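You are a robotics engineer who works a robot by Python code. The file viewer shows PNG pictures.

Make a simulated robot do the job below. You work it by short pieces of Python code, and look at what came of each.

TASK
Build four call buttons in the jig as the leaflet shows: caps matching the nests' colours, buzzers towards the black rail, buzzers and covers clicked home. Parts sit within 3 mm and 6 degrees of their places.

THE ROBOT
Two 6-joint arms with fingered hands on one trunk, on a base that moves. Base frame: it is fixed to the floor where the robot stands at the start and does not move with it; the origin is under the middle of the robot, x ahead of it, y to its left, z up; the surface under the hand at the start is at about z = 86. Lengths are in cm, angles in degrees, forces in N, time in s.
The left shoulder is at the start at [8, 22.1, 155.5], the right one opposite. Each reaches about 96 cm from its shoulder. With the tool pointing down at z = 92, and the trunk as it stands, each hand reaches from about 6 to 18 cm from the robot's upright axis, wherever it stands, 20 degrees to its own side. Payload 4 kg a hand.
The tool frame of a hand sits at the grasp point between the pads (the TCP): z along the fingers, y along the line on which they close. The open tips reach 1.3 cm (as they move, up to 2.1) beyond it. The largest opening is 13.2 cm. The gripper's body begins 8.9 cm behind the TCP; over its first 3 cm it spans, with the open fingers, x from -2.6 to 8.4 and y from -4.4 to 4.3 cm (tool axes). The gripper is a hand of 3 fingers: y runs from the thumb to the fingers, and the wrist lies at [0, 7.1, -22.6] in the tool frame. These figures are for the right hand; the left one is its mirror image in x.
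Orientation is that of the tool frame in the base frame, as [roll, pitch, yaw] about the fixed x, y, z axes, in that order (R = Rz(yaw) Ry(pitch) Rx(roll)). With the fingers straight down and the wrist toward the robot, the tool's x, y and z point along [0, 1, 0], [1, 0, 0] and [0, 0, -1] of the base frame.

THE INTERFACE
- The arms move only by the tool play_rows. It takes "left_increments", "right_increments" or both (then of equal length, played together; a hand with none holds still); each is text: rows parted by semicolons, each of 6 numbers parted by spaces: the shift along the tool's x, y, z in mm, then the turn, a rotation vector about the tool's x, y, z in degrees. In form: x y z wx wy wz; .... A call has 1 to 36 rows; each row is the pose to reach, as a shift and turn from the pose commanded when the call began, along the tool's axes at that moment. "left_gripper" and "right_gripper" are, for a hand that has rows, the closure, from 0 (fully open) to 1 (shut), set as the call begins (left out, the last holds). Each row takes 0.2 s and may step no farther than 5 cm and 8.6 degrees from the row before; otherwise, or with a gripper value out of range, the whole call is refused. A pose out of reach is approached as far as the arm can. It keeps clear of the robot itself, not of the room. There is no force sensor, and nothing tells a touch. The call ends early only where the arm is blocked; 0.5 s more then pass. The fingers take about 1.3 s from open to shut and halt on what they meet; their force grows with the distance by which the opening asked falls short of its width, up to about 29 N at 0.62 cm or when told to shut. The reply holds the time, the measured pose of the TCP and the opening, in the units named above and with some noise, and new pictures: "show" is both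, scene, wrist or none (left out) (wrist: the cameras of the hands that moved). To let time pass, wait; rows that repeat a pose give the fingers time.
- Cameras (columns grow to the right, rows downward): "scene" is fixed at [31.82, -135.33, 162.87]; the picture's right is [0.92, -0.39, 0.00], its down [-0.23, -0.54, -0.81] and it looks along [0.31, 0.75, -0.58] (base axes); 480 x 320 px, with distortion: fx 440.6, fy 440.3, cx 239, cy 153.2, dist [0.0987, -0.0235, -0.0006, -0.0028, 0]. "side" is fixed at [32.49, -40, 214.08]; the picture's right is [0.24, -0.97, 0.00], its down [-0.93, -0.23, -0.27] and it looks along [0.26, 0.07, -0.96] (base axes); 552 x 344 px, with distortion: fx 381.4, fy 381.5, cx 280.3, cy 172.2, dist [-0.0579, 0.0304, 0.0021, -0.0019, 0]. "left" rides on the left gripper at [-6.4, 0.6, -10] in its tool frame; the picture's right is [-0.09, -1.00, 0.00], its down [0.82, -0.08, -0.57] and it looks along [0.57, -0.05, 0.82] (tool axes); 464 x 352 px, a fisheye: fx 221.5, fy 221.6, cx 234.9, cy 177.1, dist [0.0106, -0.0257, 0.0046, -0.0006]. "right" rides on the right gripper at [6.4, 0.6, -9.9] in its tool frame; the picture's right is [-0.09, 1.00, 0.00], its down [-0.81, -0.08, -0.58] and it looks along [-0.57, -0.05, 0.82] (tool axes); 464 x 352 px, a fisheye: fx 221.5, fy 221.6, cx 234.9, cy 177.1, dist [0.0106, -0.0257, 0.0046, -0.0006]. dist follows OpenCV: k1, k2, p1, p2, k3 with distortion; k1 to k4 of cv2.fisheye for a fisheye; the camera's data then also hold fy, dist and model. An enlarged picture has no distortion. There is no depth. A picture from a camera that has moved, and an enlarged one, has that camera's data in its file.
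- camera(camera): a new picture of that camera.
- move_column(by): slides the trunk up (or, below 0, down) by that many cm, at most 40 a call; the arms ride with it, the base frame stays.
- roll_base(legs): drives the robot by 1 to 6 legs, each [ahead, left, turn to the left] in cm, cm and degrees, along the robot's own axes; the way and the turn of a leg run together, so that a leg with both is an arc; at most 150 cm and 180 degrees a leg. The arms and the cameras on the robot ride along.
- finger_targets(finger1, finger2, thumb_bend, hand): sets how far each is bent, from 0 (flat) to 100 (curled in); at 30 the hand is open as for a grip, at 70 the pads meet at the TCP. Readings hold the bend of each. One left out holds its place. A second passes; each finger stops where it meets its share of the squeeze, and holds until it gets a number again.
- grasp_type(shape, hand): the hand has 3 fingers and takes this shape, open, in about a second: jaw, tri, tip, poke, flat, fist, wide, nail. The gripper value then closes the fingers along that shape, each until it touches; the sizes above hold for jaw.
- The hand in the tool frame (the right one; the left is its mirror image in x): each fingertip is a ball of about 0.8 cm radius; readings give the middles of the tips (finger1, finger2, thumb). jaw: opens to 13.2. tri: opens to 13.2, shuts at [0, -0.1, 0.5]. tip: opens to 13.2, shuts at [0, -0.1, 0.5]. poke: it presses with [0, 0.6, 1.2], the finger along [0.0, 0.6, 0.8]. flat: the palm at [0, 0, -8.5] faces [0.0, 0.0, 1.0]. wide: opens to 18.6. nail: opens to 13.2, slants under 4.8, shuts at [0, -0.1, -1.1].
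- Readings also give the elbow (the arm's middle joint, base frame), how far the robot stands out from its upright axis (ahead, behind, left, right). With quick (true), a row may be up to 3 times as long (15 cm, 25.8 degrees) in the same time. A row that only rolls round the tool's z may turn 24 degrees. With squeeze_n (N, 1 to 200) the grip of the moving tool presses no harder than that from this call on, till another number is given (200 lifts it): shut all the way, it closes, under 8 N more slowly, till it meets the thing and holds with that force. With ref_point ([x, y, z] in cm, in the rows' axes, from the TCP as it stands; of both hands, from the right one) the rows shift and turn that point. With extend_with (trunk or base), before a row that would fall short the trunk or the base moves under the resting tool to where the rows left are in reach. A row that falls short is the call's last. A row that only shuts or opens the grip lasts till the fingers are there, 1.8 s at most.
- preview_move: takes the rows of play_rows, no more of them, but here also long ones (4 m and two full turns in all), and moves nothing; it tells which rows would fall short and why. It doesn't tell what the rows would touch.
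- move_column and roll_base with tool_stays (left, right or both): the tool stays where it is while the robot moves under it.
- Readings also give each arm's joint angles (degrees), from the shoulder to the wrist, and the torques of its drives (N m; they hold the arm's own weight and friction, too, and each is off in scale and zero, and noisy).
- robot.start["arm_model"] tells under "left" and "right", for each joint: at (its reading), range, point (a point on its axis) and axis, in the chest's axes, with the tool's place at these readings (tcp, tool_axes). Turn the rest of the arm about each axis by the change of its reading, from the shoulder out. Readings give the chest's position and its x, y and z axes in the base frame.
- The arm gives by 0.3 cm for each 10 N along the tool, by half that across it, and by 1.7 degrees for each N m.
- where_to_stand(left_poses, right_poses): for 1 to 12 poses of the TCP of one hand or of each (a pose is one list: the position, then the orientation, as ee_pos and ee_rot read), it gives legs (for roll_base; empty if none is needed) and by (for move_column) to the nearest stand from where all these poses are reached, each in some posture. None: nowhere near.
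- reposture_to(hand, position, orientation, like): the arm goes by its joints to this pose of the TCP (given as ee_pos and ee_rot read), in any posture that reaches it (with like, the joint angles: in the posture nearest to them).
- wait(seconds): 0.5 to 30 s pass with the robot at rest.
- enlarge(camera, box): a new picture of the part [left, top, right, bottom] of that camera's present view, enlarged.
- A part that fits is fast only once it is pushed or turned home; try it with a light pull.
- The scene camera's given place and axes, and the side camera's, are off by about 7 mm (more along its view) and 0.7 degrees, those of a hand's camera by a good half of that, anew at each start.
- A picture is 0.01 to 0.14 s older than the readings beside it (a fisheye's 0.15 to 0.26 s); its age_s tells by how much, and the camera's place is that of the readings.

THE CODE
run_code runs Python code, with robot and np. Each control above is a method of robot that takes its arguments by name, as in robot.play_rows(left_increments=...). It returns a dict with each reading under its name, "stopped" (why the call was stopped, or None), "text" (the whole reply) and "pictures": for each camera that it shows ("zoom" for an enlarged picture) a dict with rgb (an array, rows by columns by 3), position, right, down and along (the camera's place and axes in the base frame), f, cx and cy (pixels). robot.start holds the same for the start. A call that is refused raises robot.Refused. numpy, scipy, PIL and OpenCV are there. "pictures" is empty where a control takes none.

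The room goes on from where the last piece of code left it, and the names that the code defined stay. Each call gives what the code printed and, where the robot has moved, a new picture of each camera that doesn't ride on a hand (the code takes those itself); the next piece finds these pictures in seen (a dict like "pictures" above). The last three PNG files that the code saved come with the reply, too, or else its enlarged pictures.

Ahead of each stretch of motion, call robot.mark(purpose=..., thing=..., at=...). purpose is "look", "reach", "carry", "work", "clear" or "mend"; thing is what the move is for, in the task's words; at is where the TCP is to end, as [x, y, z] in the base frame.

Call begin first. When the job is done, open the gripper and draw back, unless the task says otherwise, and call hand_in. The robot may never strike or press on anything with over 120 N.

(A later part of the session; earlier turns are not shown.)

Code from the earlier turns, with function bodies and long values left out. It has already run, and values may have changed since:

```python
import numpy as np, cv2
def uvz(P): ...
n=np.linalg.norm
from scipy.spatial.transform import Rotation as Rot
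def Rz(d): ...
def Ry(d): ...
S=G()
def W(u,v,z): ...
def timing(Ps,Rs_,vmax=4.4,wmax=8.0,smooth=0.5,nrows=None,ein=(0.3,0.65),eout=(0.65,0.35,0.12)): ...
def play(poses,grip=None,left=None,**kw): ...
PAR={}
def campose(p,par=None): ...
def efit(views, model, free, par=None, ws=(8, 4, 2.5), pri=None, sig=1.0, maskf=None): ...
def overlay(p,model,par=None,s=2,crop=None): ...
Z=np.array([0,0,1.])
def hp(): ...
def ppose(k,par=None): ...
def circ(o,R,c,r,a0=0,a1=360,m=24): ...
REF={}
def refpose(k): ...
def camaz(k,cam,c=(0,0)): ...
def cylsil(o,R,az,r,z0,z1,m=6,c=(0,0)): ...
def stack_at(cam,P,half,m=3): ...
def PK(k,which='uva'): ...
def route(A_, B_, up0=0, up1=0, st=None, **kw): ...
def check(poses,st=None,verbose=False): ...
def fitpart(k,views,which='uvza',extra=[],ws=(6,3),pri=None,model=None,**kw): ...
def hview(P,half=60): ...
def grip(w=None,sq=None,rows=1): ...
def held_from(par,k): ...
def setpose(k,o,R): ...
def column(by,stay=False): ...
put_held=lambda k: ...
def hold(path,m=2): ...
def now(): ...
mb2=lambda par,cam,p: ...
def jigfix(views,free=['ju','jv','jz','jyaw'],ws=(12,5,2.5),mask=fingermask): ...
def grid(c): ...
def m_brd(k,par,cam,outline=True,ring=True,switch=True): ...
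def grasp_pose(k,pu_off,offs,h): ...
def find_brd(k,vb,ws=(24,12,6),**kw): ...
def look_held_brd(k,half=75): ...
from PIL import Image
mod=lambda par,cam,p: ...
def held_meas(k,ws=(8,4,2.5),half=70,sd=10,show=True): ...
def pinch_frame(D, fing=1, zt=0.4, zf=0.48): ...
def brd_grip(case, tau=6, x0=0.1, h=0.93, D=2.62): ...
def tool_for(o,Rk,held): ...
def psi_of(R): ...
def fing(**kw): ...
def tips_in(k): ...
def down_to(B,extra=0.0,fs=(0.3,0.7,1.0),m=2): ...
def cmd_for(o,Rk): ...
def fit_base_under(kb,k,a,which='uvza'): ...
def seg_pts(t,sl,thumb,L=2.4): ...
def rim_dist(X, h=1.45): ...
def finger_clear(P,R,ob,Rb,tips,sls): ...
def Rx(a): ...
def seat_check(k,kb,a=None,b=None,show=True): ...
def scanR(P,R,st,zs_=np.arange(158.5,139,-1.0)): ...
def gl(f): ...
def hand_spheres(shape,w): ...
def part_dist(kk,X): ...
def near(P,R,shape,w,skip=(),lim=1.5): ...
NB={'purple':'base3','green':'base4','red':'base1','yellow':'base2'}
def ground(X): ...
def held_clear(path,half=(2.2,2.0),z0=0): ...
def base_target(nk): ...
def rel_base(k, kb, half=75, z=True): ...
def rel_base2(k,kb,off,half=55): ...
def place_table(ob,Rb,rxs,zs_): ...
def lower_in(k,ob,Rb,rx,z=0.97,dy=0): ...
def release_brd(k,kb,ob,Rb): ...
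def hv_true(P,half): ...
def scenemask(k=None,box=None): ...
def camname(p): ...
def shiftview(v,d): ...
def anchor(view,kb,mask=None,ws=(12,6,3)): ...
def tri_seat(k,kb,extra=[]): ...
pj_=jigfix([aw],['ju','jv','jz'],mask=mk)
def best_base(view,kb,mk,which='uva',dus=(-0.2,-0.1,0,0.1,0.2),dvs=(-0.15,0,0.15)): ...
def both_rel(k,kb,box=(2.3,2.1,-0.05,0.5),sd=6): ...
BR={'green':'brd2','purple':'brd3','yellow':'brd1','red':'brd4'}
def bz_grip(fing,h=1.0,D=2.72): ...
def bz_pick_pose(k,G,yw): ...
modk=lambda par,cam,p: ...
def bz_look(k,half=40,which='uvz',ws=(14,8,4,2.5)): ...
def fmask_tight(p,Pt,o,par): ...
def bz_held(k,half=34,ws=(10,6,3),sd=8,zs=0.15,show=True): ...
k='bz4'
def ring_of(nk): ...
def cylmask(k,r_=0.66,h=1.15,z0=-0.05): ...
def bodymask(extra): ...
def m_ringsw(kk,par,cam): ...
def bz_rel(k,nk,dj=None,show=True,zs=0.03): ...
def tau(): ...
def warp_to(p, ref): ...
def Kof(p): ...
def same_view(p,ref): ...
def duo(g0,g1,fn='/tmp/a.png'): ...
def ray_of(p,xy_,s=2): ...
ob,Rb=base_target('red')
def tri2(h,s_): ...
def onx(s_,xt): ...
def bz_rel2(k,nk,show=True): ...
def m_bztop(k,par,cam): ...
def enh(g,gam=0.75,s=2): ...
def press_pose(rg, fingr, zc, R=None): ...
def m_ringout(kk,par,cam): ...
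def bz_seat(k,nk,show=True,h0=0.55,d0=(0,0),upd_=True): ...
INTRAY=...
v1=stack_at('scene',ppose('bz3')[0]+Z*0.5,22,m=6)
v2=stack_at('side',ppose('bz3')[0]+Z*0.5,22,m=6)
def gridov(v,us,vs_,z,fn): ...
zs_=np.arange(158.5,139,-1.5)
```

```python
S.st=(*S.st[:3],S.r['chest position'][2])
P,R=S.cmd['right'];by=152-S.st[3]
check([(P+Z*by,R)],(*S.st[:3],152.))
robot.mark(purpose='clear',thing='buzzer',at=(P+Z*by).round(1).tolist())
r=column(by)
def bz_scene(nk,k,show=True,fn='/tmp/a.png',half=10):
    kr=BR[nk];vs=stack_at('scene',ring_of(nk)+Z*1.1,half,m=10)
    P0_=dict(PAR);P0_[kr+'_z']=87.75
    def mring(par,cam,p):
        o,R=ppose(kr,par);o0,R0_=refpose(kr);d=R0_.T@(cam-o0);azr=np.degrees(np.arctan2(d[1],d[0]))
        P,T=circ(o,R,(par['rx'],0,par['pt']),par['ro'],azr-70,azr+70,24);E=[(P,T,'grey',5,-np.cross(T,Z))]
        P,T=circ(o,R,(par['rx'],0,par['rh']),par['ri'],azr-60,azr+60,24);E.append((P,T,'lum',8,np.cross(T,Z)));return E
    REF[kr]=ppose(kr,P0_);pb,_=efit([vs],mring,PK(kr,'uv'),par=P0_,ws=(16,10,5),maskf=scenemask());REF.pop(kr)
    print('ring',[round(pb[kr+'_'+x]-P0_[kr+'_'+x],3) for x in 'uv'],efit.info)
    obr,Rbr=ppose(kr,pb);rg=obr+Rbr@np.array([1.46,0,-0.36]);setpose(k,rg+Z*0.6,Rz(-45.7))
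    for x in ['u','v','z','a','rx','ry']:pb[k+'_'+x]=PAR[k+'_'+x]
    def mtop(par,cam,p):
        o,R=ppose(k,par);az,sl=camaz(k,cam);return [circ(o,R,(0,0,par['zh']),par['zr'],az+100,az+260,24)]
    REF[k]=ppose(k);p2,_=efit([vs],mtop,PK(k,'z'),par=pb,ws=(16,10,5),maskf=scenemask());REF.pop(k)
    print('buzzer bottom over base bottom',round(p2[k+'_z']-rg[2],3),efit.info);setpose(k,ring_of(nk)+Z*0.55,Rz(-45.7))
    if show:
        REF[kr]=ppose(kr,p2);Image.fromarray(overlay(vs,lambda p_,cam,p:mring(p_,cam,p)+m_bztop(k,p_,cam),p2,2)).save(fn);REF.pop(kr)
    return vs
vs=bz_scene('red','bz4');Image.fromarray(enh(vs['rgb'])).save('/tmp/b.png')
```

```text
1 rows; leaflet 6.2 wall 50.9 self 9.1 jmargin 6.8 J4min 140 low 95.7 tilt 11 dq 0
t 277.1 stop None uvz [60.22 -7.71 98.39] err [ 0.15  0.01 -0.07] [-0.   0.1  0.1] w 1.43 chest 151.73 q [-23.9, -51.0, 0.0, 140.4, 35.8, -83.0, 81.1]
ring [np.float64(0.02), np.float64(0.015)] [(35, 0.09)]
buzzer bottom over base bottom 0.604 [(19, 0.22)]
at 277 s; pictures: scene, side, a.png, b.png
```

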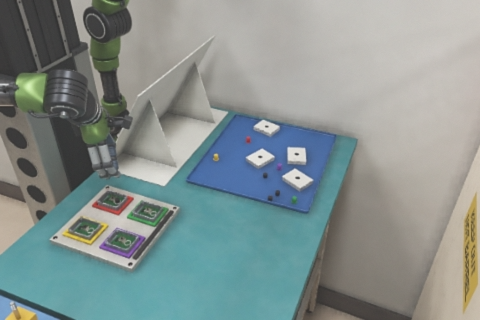

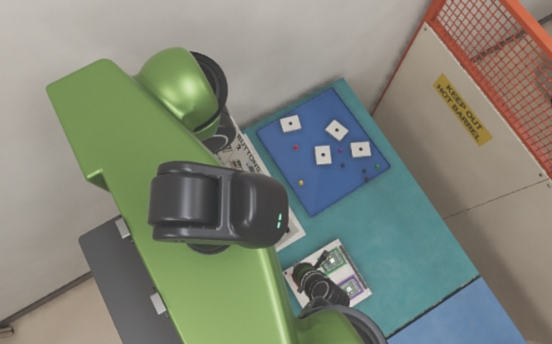

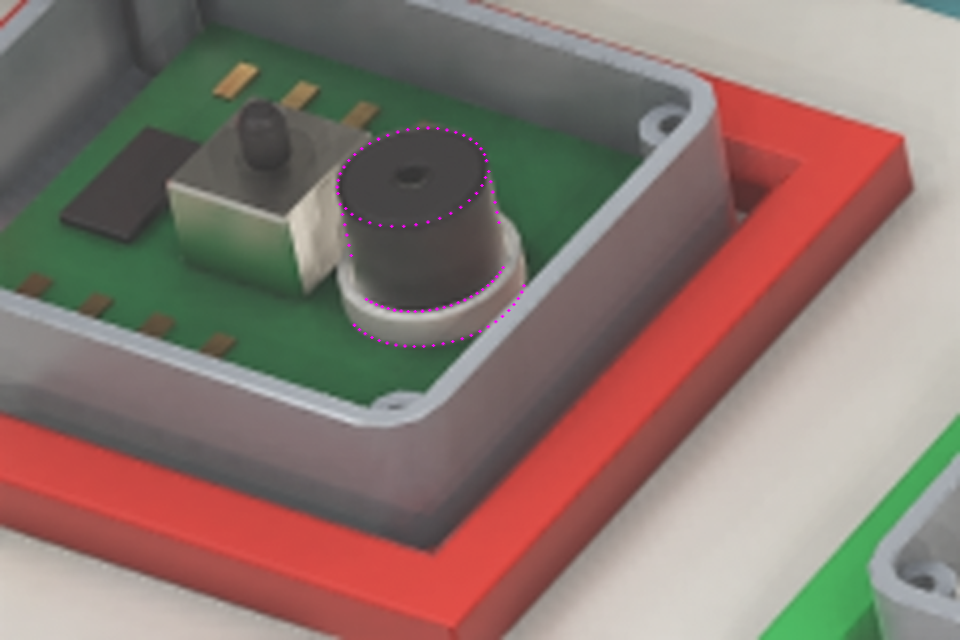

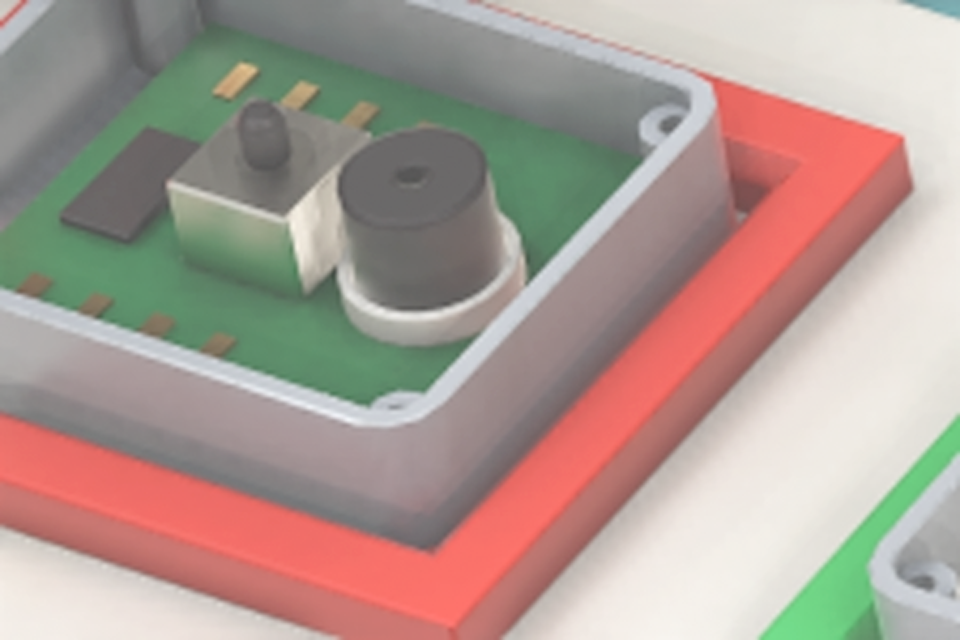

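```python
for kk in ['bz1','bz2']:
    v1=stack_at('scene',ppose(kk)[0]+Z*0.5,8,m=10)
    def mm(par,cam,p):
        o,R=ppose(kk,par);az,sl=camaz(kk,cam)
        return [circ(o,R,(0,0,par['zh']),par['zr'],az+100,az+260,24),circ(o,R,(0,0,0),par['zr'],az-70,az+70,24)]+cylsil(o,R,az,par['zr'],0.1,1.0)
    REF[kk]=ppose(kk);p1,sd1=efit([v1],mm,PK(kk,'uv')+['zh','zr'],ws=(16,10,5));REF.pop(kk)
    print(kk,[round(p1[x],3) for x in PK(kk,'uv')+['zh','zr']],efit.info)
REF[kk]=ppose(kk);Image.fromarray(overlay(v1,mm,p1,2)).save('/tmp/a.png');REF.pop(kk)
# ring and board heights in the scene camera, on an empty ring
nk_='purple';kr=BR[nk_];v2=stack_at('scene',ring_of(nk_)+Z*0.8,8,m=10)
Image.fromarray(overlay(v2,lambda p_,cam,p:m_brd(kr,p_,cam)+[circ(*ppose(kr),(1.46,0,0.16),0.73,m=40),circ(*ppose(kr),(1.46,0,0.16),0.635,m=40)],PAR,2)).save('/tmp/b.png')
```

```text
bz1 [np.float64(89.548), np.float64(17.762), np.float64(1.177), np.float64(0.594)] [(51, 0.24)]
bz2 [np.float64(95.028), np.float64(12.221), np.float64(1.182), np.float64(0.595)] [(47, 0.25)]
at 277 s; pictures: a.png, b.png
```

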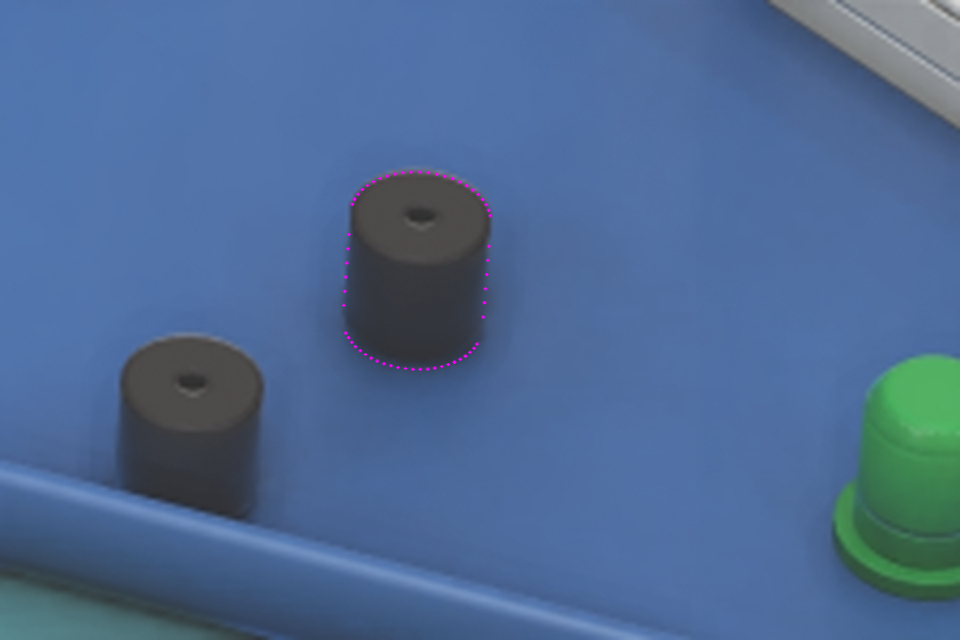

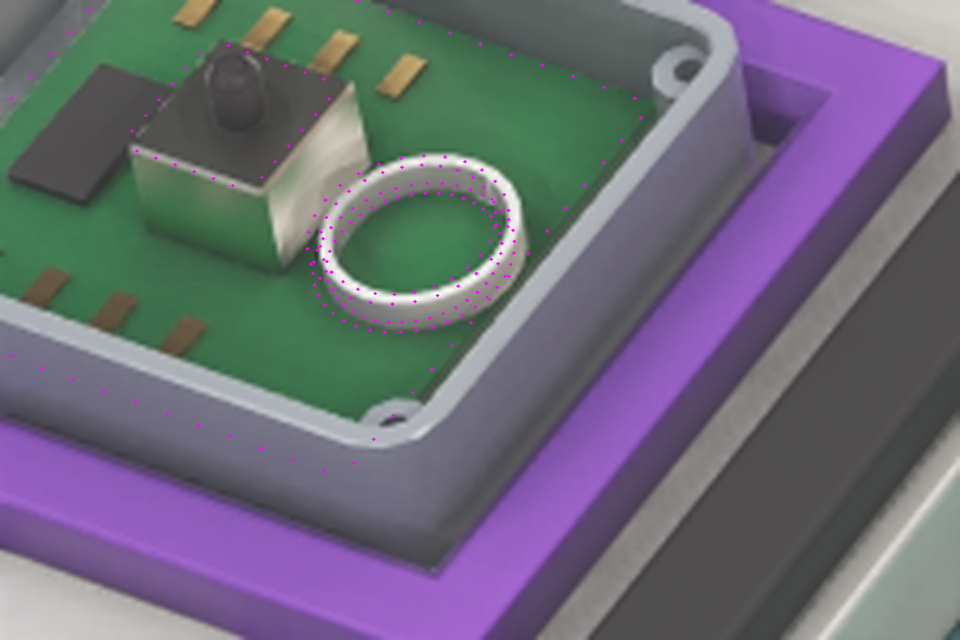

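```python
S.st=(*S.st[:3],S.r['chest position'][2])
k='bz1';G=bz_grip(2);PAR['bz1_z']=86.45;PAR['bz1_u']-=0.1;PAR['bz1_v']-=0.1
Bk=bz_pick_pose(k,G,0);Hv=(Bk[0]+Z*1.6,Bk[1])
path=timing(*route(S.cmd['right'],Hv,0,1.5,zmin=90.5),vmax=4.2)
Q=check(path)
robot.mark(purpose='reach',thing='buzzer',at=Bk[0].round(1).tolist())
r=play(hold(path));a=bz_look(k,which='uv')
```

```text
13 rows; leaflet 4.4 wall 24.8 self 8.9 jmargin 7.7 J4min 67 low 87.1 tilt 10 dq 10
t 280.8 stop None uvz [90.01 18.23 89.31] err [ 0.14 -0.   -0.18] [ 0.1  0.1 -0.1] w 1.43 chest 151.85 q [-35.8, 20.2, 0.0, 66.5, 38.0, -82.2, 96.5]
bz1_u=89.143(-0.226) bz1_v=17.662(-0.184) [(22, 0.47)]
[[1.43, -2.1, 2.58], [-0.85, -1.33, 2.66], [1.31, 1.28, 2.61]] in tool [-0.82 -0.02  3.06]
at 281 s; pictures: scene, side, a.png
```

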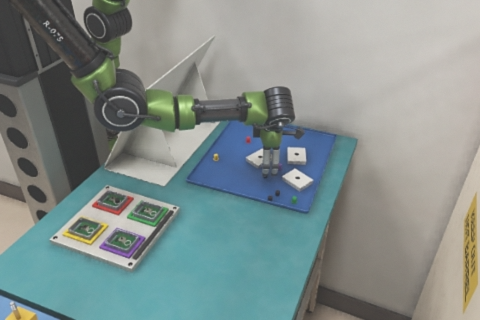

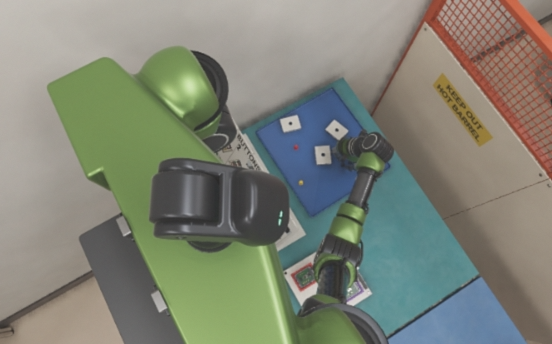

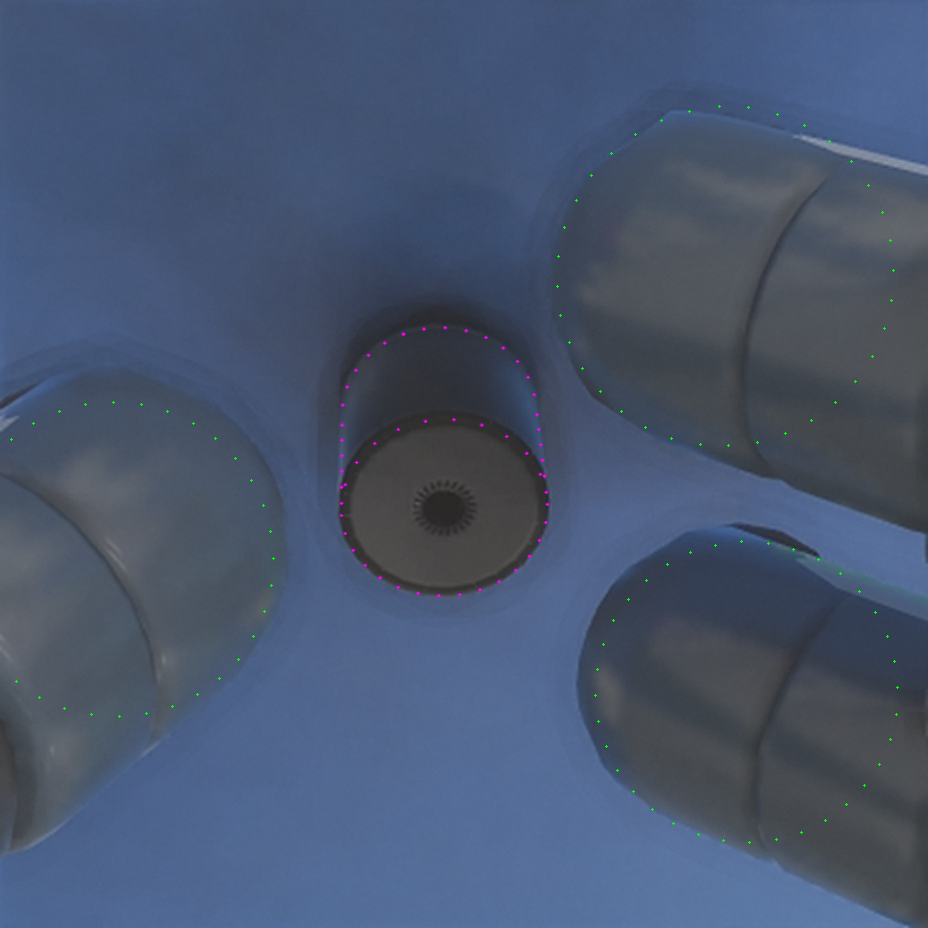

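```python
PAR[k+'_a']=0
a=hview(ppose(k)[0]+Z*0.7,34)
par=fitpart(k,[a],which='uvz',ws=(6,3,2.5));
zs=[]
for i in range(8): zs.append(hp()[0]-S.cmd['right'][0])
print(uvz(np.mean(zs,0)).round(2),np.std(zs,0).round(2))
Image.fromarray(overlay(a,modk,par,2)).save('/tmp/a.png')
```

```text
bz1_u=89.263(+0.120) bz1_v=17.716(+0.055) bz1_z=86.651(+0.201) [(29, 0.26)]
[ 0.04 -0.04 -0.1 ] [0. 0. 0.]
at 281 s; pictures: a.png
```

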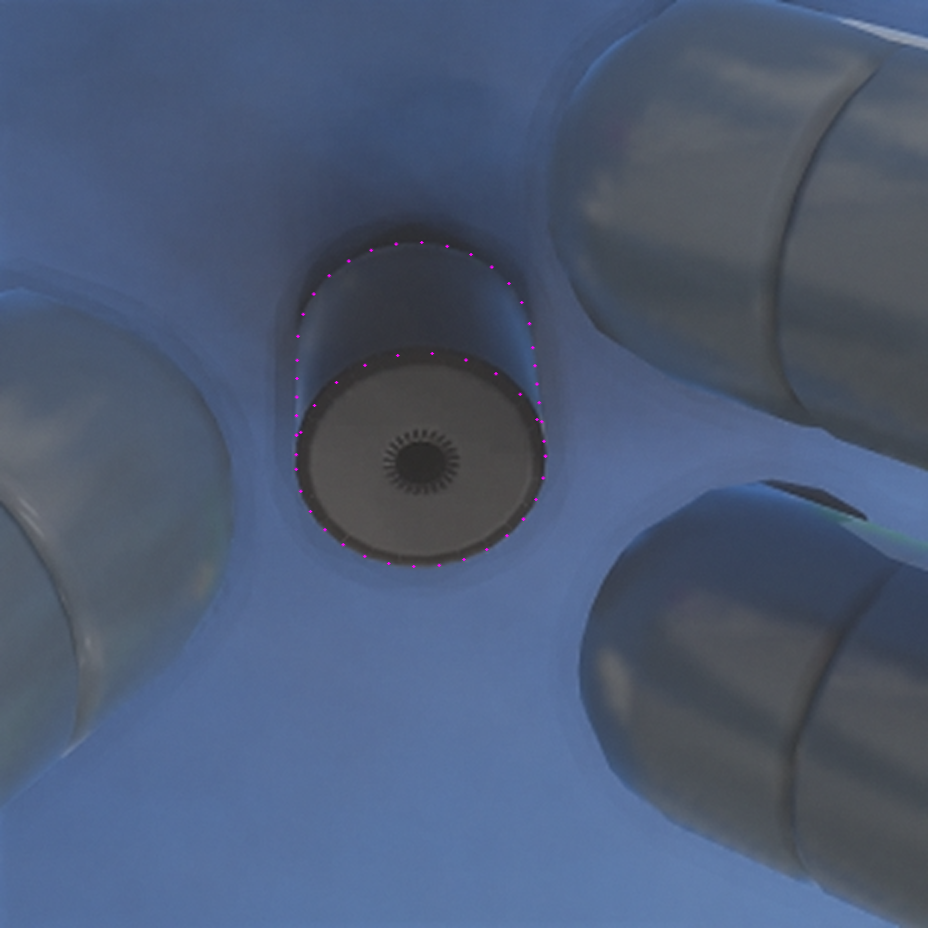

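```python
def bz_fit(k,half=34,show=True):
    a=hview(ppose(k)[0]+Z*0.7,half);par=fitpart(k,[a],which='uv',ws=(14,8,4));PAR.update(par)
    par=fitpart(k,[a],which='uvz',ws=(6,3,2.5));PAR.update(par)
    if show: Image.fromarray(overlay(a,modk,PAR,2)).save('/tmp/a.png')
    o,Rk=ppose(k);c=campose(a)[0];d=(o-c)/n(o-c);setpose(k,o+d*0.08,Rk)   # size bias of the model
    print('tips',tips_in(k),'in tool',held_from(PAR,k)[0].round(2),'z err',round(hp()[0][2]-S.cmd['right'][0][2],2));return a
a=bz_fit(k,show=False)
Bk=bz_pick_pose(k,bz_grip(2,h=1.08),0)
r=down_to(Bk);print(tau());a=bz_fit(k);print(bz_grip(2,h=1.08)[0].round(2))
```

```text
bz1_u=89.142(-0.002) bz1_v=17.667(+0.005) [(28, 0.71)]
bz1_u=89.262(+0.120) bz1_v=17.716(+0.049) bz1_z=86.649(+0.199) [(29, 0.19)]
tips [[2.42, -0.48, 2.45], [0.27, -1.58, 2.53], [-0.09, 1.8, 2.48]] in tool [-0.73 -0.01  2.93] z err -0.1
t 281.9 stop None uvz [89.84 17.96 88.16] err [ 0.04 -0.08  0.06] [-0.3  0.1 -0.3] w 1.43 chest 151.85 q [-36.1, 20.1, 0.0, 64.8, 37.6, -80.2, 95.4]
[ 0.8 14.  -0.4  6.5  0.4  0.1 -0. ]
bz1_u=89.425(+0.199) bz1_v=17.747(+0.047) [(29, 0.64)]
bz1_u=89.342(-0.083) bz1_v=17.714(-0.033) bz1_z=86.416(-0.163) [(32, 0.19)]
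tips [[2.2, -0.62, 1.32], [0.06, -1.73, 1.38], [-0.3, 1.65, 1.31]] in tool [-0.51 -0.02  1.76] z err 0.15
[-0.58 -0.04  1.53]
at 282 s; pictures: scene, side, a.png
```

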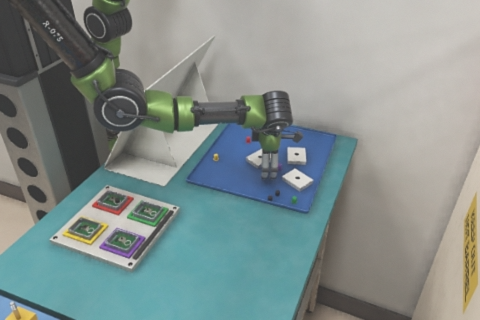

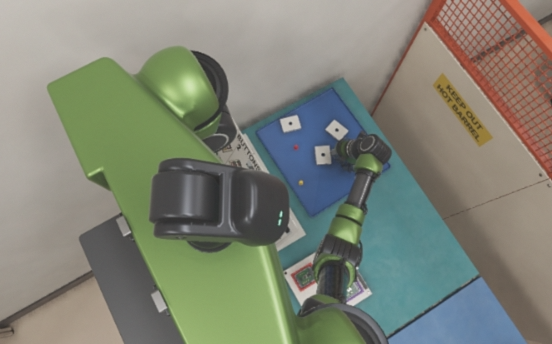

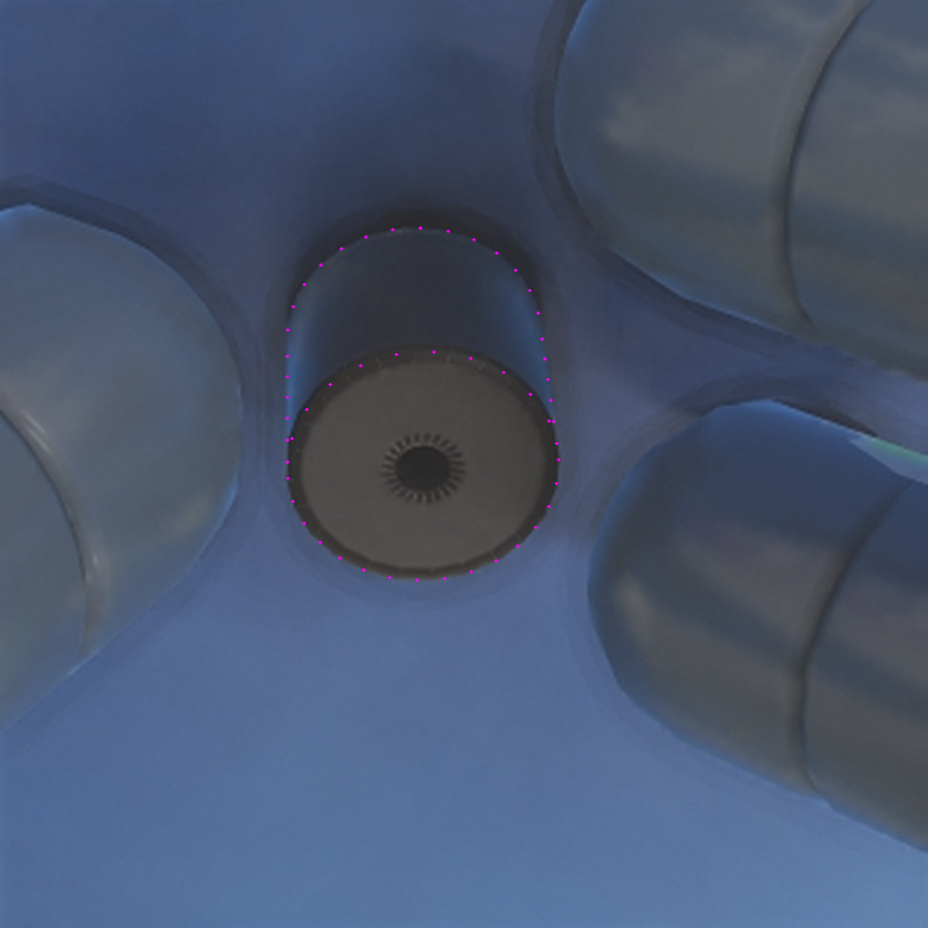

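```python
Bk=bz_pick_pose(k,bz_grip(2,h=1.03),0)
r=down_to(Bk,fs=(1.0,),m=1)
r=grip(w=0.45,sq=2.5);print(tau())
S.held=held_from(PAR,k);a=bz_fit(k);S.held=held_from(PAR,k)
```

```text
t 282.6 stop None uvz [89.99 17.94 87.99] err [ 0.07 -0.13  0.17] [-0.1 -0.1  0.1] w 1.41 chest 151.85 q [-35.6, 20.4, 0.0, 63.6, 38.5, -80.1, 94.0]
t 283.5 stop None uvz [89.99 17.99 87.82] err [ 0.1 -0.1 -0. ] [-0.1 -0.1  0.1] w 0.83 chest 151.85 q [-35.6, 20.4, 0.0, 63.6, 38.6, -80.1, 94.0]
tips [[1.19, 1.01, 0.57], [-1.27, 1.17, 0.46], [0.01, -1.15, 0.3]]
[ 0.3 14.4 -0.2  6.5  0.3  0.   0. ]
bz1_u=89.232(-0.074) bz1_v=17.643(-0.055) [(10, 0.15)]
bz1_u=89.262(+0.030) bz1_v=17.650(+0.007) bz1_z=86.393(+0.046) [(7, 0.06)]
tips [[2.13, -0.05, 0.94], [0.0, -1.28, 1.09], [0.12, 1.37, 1.16]] in tool [-0.69 -0.01  1.51] z err 0.2
at 284 s; pictures: scene, side, a.png
```

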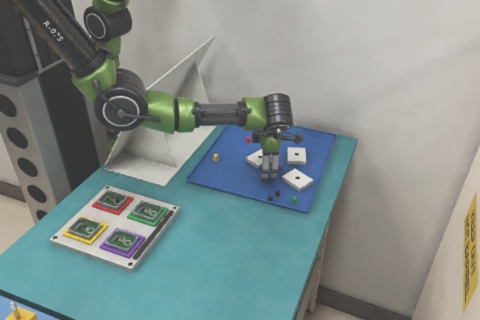

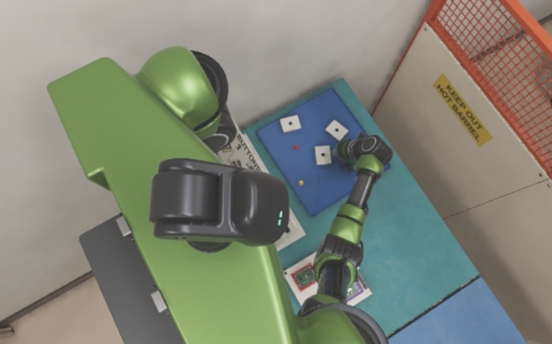

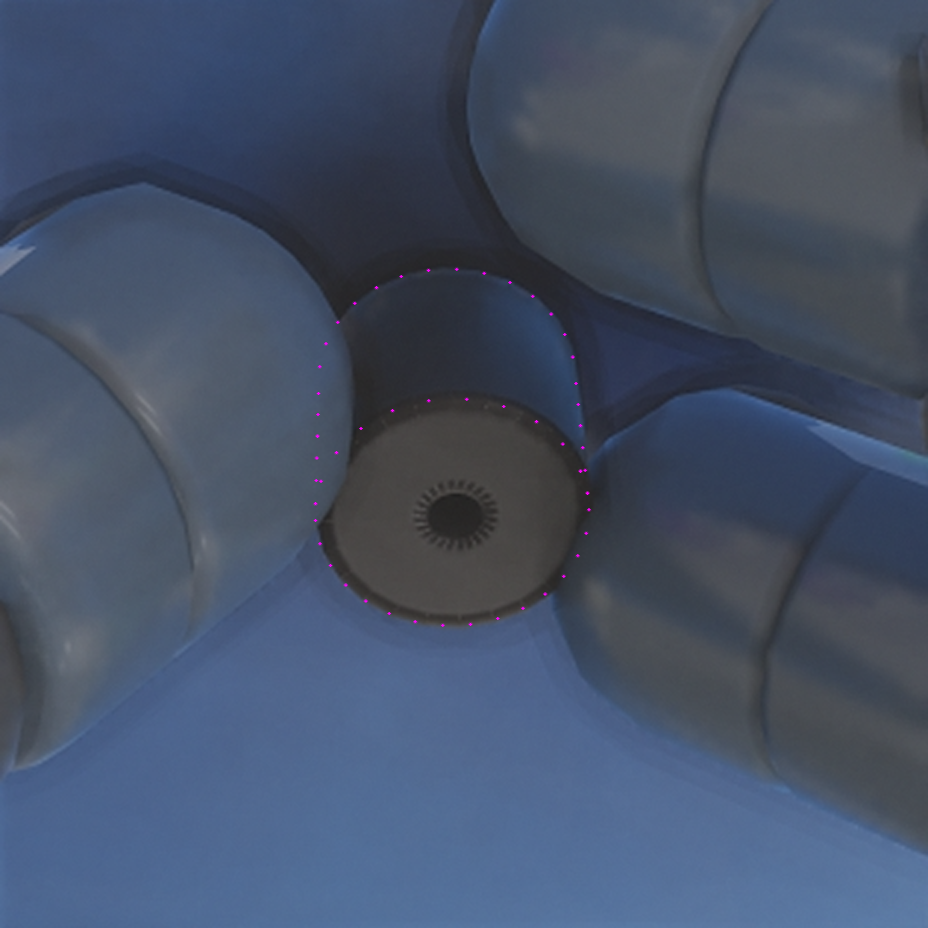

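```python
P,R=S.cmd['right'];r=play(hold([(P-Z*0.2,R)],1));print(tau())
S.held=(S.held[0]-np.array([0,0,0.12]),S.held[1])
def bz_held2(k,half=34,show=True,sd=1.5,zs=0.3):
    put_held(k);a=hview(ppose(k)[0]+Z*0.7,half);REF[k]=ppose(k);f=PK(k,['u','v','z','rx','ry'])
    def mdl(par,cam,p):
        o,R=ppose(k,par);az,sl=camaz(k,cam)
        return [circ(o,R,(0,0,1.15),0.6,az+90,az+270,40),circ(o,R,(0,0,0.03),0.6,az-85,az+85,40)]+cylsil(o,R,az,0.6,0.1,1.1)
    def msk(p,Pt,o,par):
        P,R=now();ok=np.ones(len(Pt),bool);d=Pt-o;L=n(d,axis=1);d=d/L[:,None]
        for i,t in enumerate(S.r['right_fingertips']):
            for X in seg_pts(t,(52,52,35)[i],i==2)[::4]:
                c=P+R@X;tt=np.clip(d@(c-o),0,L+0.3);ok&=n(o+d*tt[:,None]-c,axis=1)>(0.9,0.9,0.98)[i]
        return ok
    par,sd_=efit([a],mdl,f,ws=(12,6,3),pri={k+'_rx':(PAR[k+'_rx'],sd),k+'_ry':(PAR[k+'_ry'],sd),k+'_z':(PAR[k+'_z'],zs)},maskf=msk)
    if show: Image.fromarray(overlay(a,mdl,par,2)).save('/tmp/a.png')
    REF.pop(k);PAR.update(par);h0=S.held;S.held=h=held_from(par,k)
    print(efit.info,'held',h[0].round(3),'change',(h[0]-h0[0]).round(3),np.degrees(Rot.from_matrix(h[1]@h0[1].T).as_rotvec()).round(2),'sd z',round(sd_[k+'_z'],3),'tips',tips_in(k))
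    return a
aref=bz_held2(k,sd=0.5)
```

```text
t 284.2 stop None uvz [90.01 18.09 87.78] err [ 0.19 -0.04  0.16] [-0.1 -0.1  0.1] w 0.8 chest 151.89 q [-35.7, 20.6, 0.0, 63.1, 38.6, -79.9, 93.8]
[ 0.6 13.4 -0.3  5.3  0.1  0.4 -0.1]
[(50, 0.14)] held [-0.677  0.055  1.484] change [0.009 0.064 0.096] [ 0.16 -0.03 -0.  ] sd z 0.03 tips [[2.1, 0.01, 0.91], [-0.04, -1.23, 1.07], [0.06, 1.4, 1.12]]
at 284 s; pictures: scene, side, a.png
```

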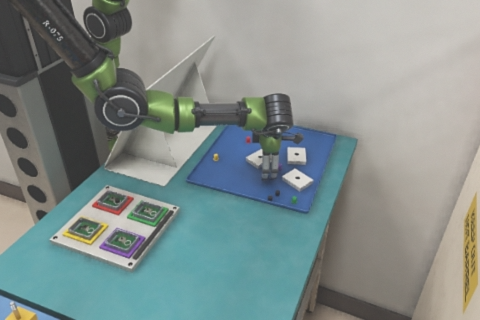

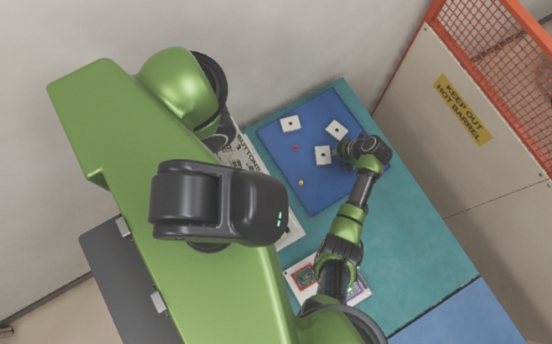

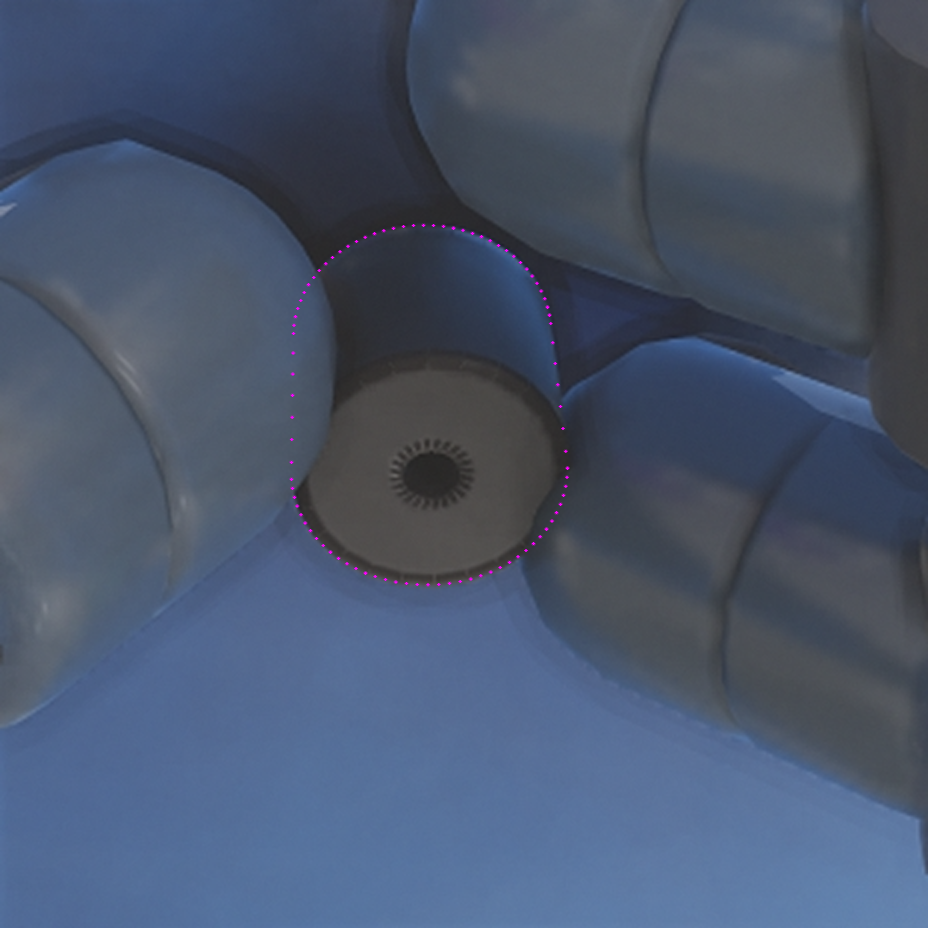

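```python
nk='green';kb=NB[nk];Rb=Rz(-45.7)
B=tool_for(ring_of(nk)+Z*1.5+W(-0.05,0,0),Rb@Ry(-9),S.held)
path=timing(*route(S.cmd['right'],B,2.2,1.3,zmin=90.3,wtilt=1.0),vmax=3.2,wmax=6,ein=(0.15,0.35,0.7),eout=(0.7,0.45,0.25,0.1))
Q=check(path);print(held_clear(path,(0.6,0.6)),[near(*p,'jaw',0.8,(k,),1.0) for p in path[:5]])
robot.mark(purpose='carry',thing='buzzer',at=B[0].round(1).tolist())
r=play(hold(path));print(r['right_fingertips'],tau())
INTRAY.remove(k)
a=bz_held2(k,sd=3,show=False);duo(aref['rgb'],same_view(a,aref),'/tmp/b.png')
d=bz_rel2(k,nk)
```

```text
16 rows; leaflet 6.2 wall 25.0 self 6.3 jmargin 13.1 J4min 64 low 85.7 tilt 9 dq 9
[-1.4 -0.4  1.5  3.   3.5  3.4  3.2  3.3  5.   5.4  3.8  2.8  1.9  0.4
 -0.3 -0.6] [{}, {}, {}, {}, {}]
t 288.8 stop None uvz [70.63 -7.35 90.59] err [ 0.28 -0.11  0.16] [-0.2 -0.2  0. ] w 0.77 chest 151.81 q [-12.8, -30.5, 0.0, 120.1, 34.7, -91.4, 74.4]
[[1.19, 1.01, 0.57], [-1.27, 1.17, 0.46], [0.0, -1.17, 0.33]] [ 0.3 -1.2 -0.5  6.8  0.5  0.1 -0. ]
[(43, 0.09)] held [-0.628  0.024  1.447] change [ 0.049 -0.03  -0.037] [0.96 0.01 0.05] sd z 0.085 tips [[2.06, -0.03, 0.89], [-0.07, -1.26, 1.05], [0.02, 1.4, 1.05]]
jig shift {'ju': -0.243, 'jv': -0.049, 'jz': -0.193} [(184, 0.22)]
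board [np.float64(-0.029), np.float64(-0.043)] [(23, 0.31)]
buzzer vs ring [0.25  0.138 1.743] tilt [ 0.8 -8.6 -0.1]
tips [[2.15, 0.09, 2.94], [0.02, -1.14, 2.75], [0.11, 1.53, 2.8]] tau [ 0.3 -1.2 -0.5  6.8  0.5  0.1 -0. ]
at 289 s; pictures: scene, side, b.png, a.png
```

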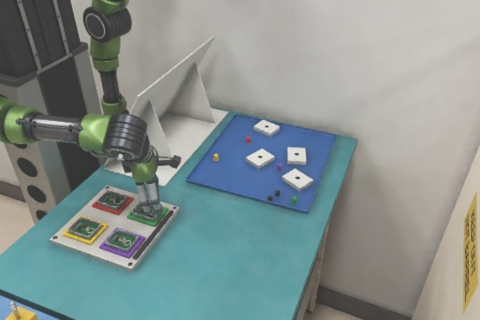

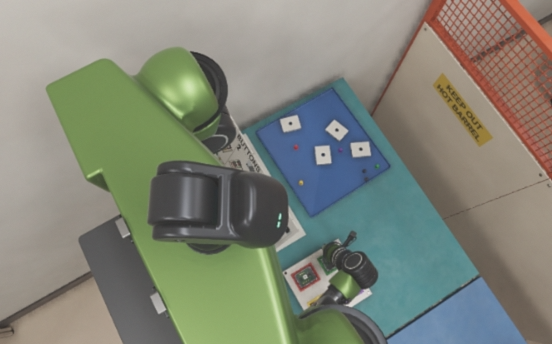

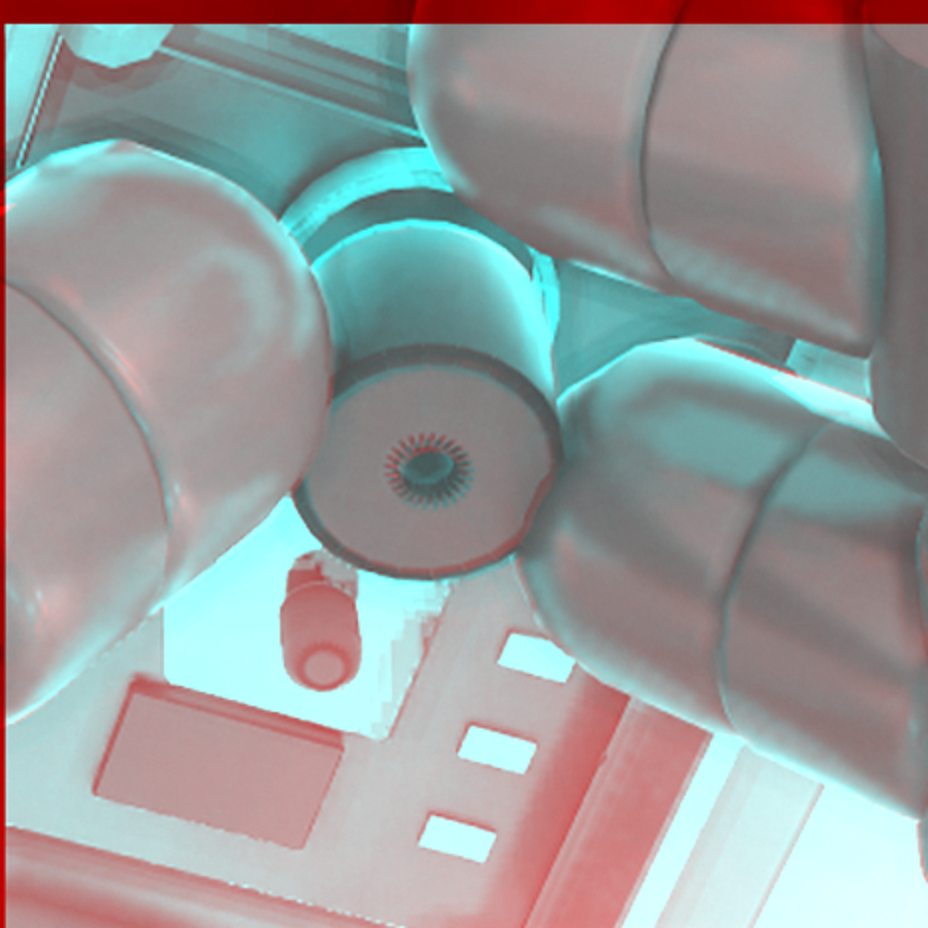

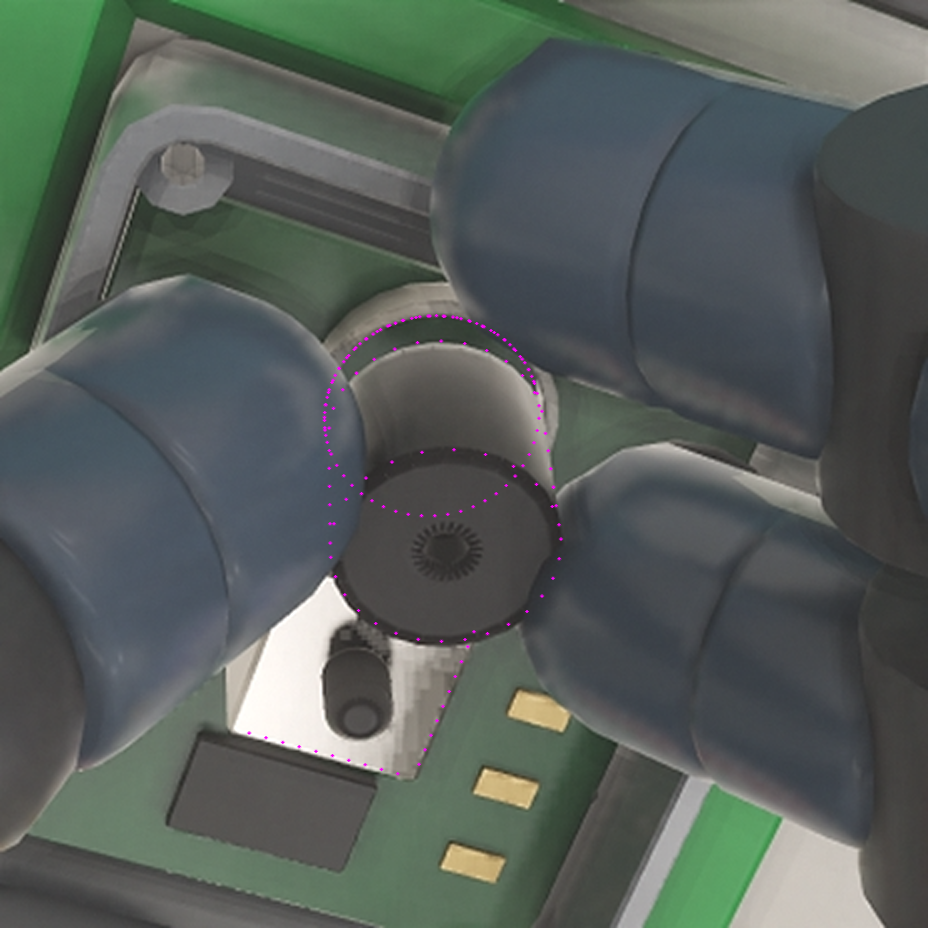

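```python
def step(du,dv,dz,m=2):
    P,R=S.cmd['right'];return play(hold([(P+W(du,dv,dz),R)],m))
r=step(-0.22,-0.13,-0.33);d=bz_rel2(k,nk)
```

```text
t 289.6 stop None uvz [70.46 -7.55 90.28] err [ 0.27 -0.2   0.18] [-0.2 -0.2  0. ] w 0.77 chest 151.81 q [-12.5, -30.9, 0.0, 119.7, 34.7, -91.0, 73.6]
jig shift {'ju': -0.27, 'jv': -0.069, 'jz': -0.148} [(177, 0.16)]
board [np.float64(-0.024), np.float64(-0.003)] [(32, 0.2)]
buzzer vs ring [ 0.054 -0.012  1.368] tilt [ 0.8 -8.7 -0. ]
tips [[1.96, -0.05, 2.56], [-0.17, -1.29, 2.38], [-0.08, 1.38, 2.43]] tau [-0.3 -1.2 -0.4  7.2  0.4  0.1  0. ]
at 290 s; pictures: scene, side, a.png
```

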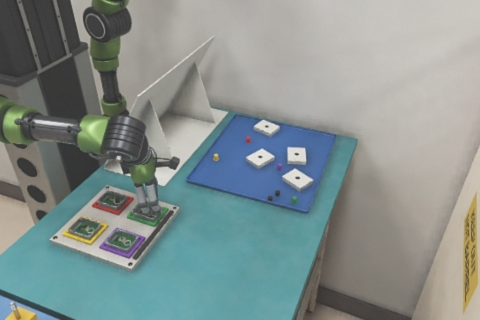

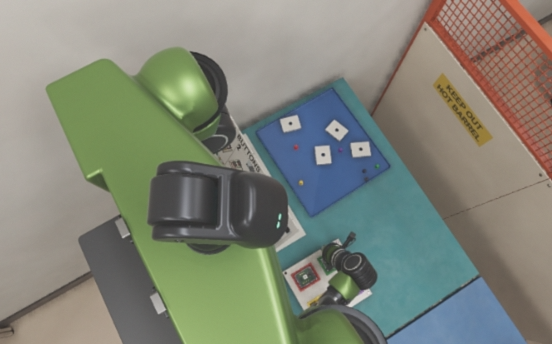

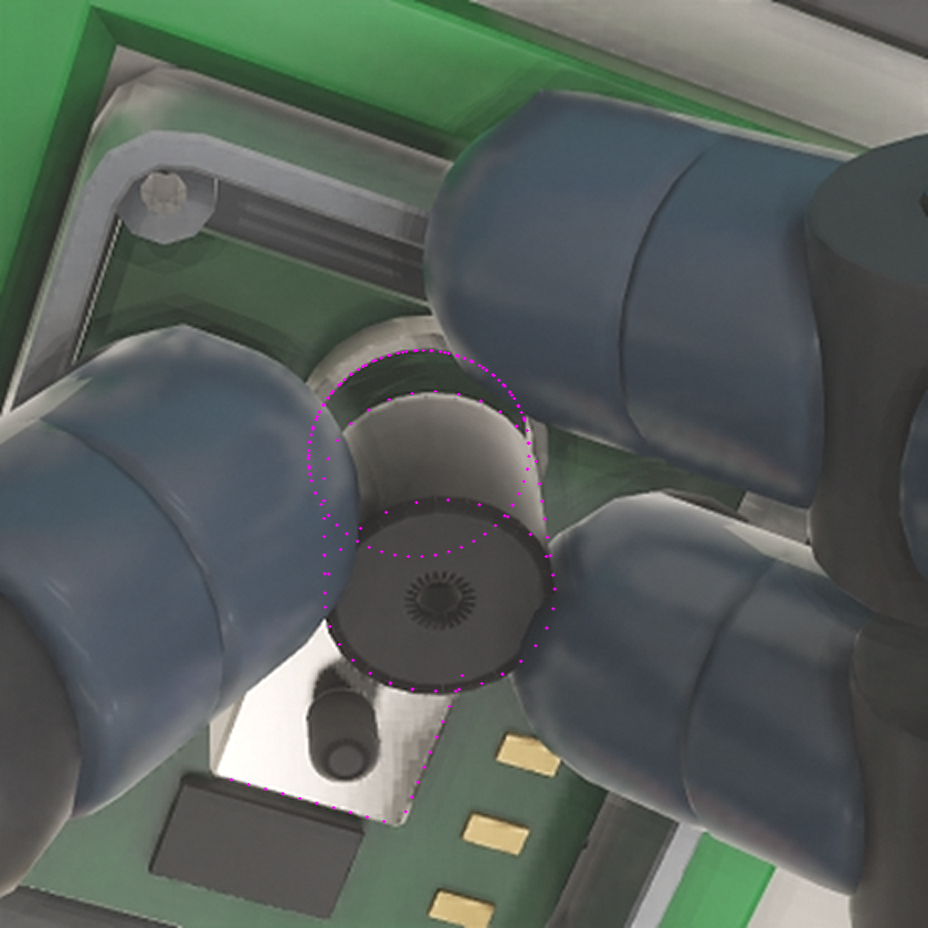

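```python
robot.mark(purpose='clear',thing='buzzer',at=S.cmd['right'][0].round(1).tolist())
r=grip(w=1.25,rows=2)
rg=bz_seat(k,nk,upd_=False)
vz=stack_at('scene',ring_of(nk)+Z*1.0,12,m=8);Image.fromarray(enh(vz['rgb'],0.7)).save('/tmp/b.png')
```

```text
t 290.7 stop None uvz [70.45 -7.53 90.29] err [ 0.27 -0.18  0.19] [-0.2 -0.2  0. ] w 1.31 chest 151.81 q [-12.6, -30.9, 0.0, 119.8, 34.7, -90.9, 73.7]
tips [[1.19, 1.28, 0.48], [-1.23, 1.29, 0.58], [0.01, -1.43, 0.41]]
jig shift {'ju': -0.215, 'jv': -0.074, 'jz': -0.153} [(179, 0.14)]
board moved [-0.032 -0.017] [(43, 0.45)]
free [0.133 0.062 0.952] [(38, 0.45)]
full [ 0.033 -0.012  0.815] top [0.083 0.028 1.923] -2.0 2.6 [(38, 0.15)]
on axis [0.   0.   0.65] [(20, 0.71)]
tips [[2.01, -0.27, 2.68], [-0.12, -1.36, 2.28], [-0.22, 1.63, 2.33]] tau [ 0.3 -0.8 -0.5  7.   0.4  0.   0. ]
at 291 s; pictures: scene, side, a.png, b.png
```

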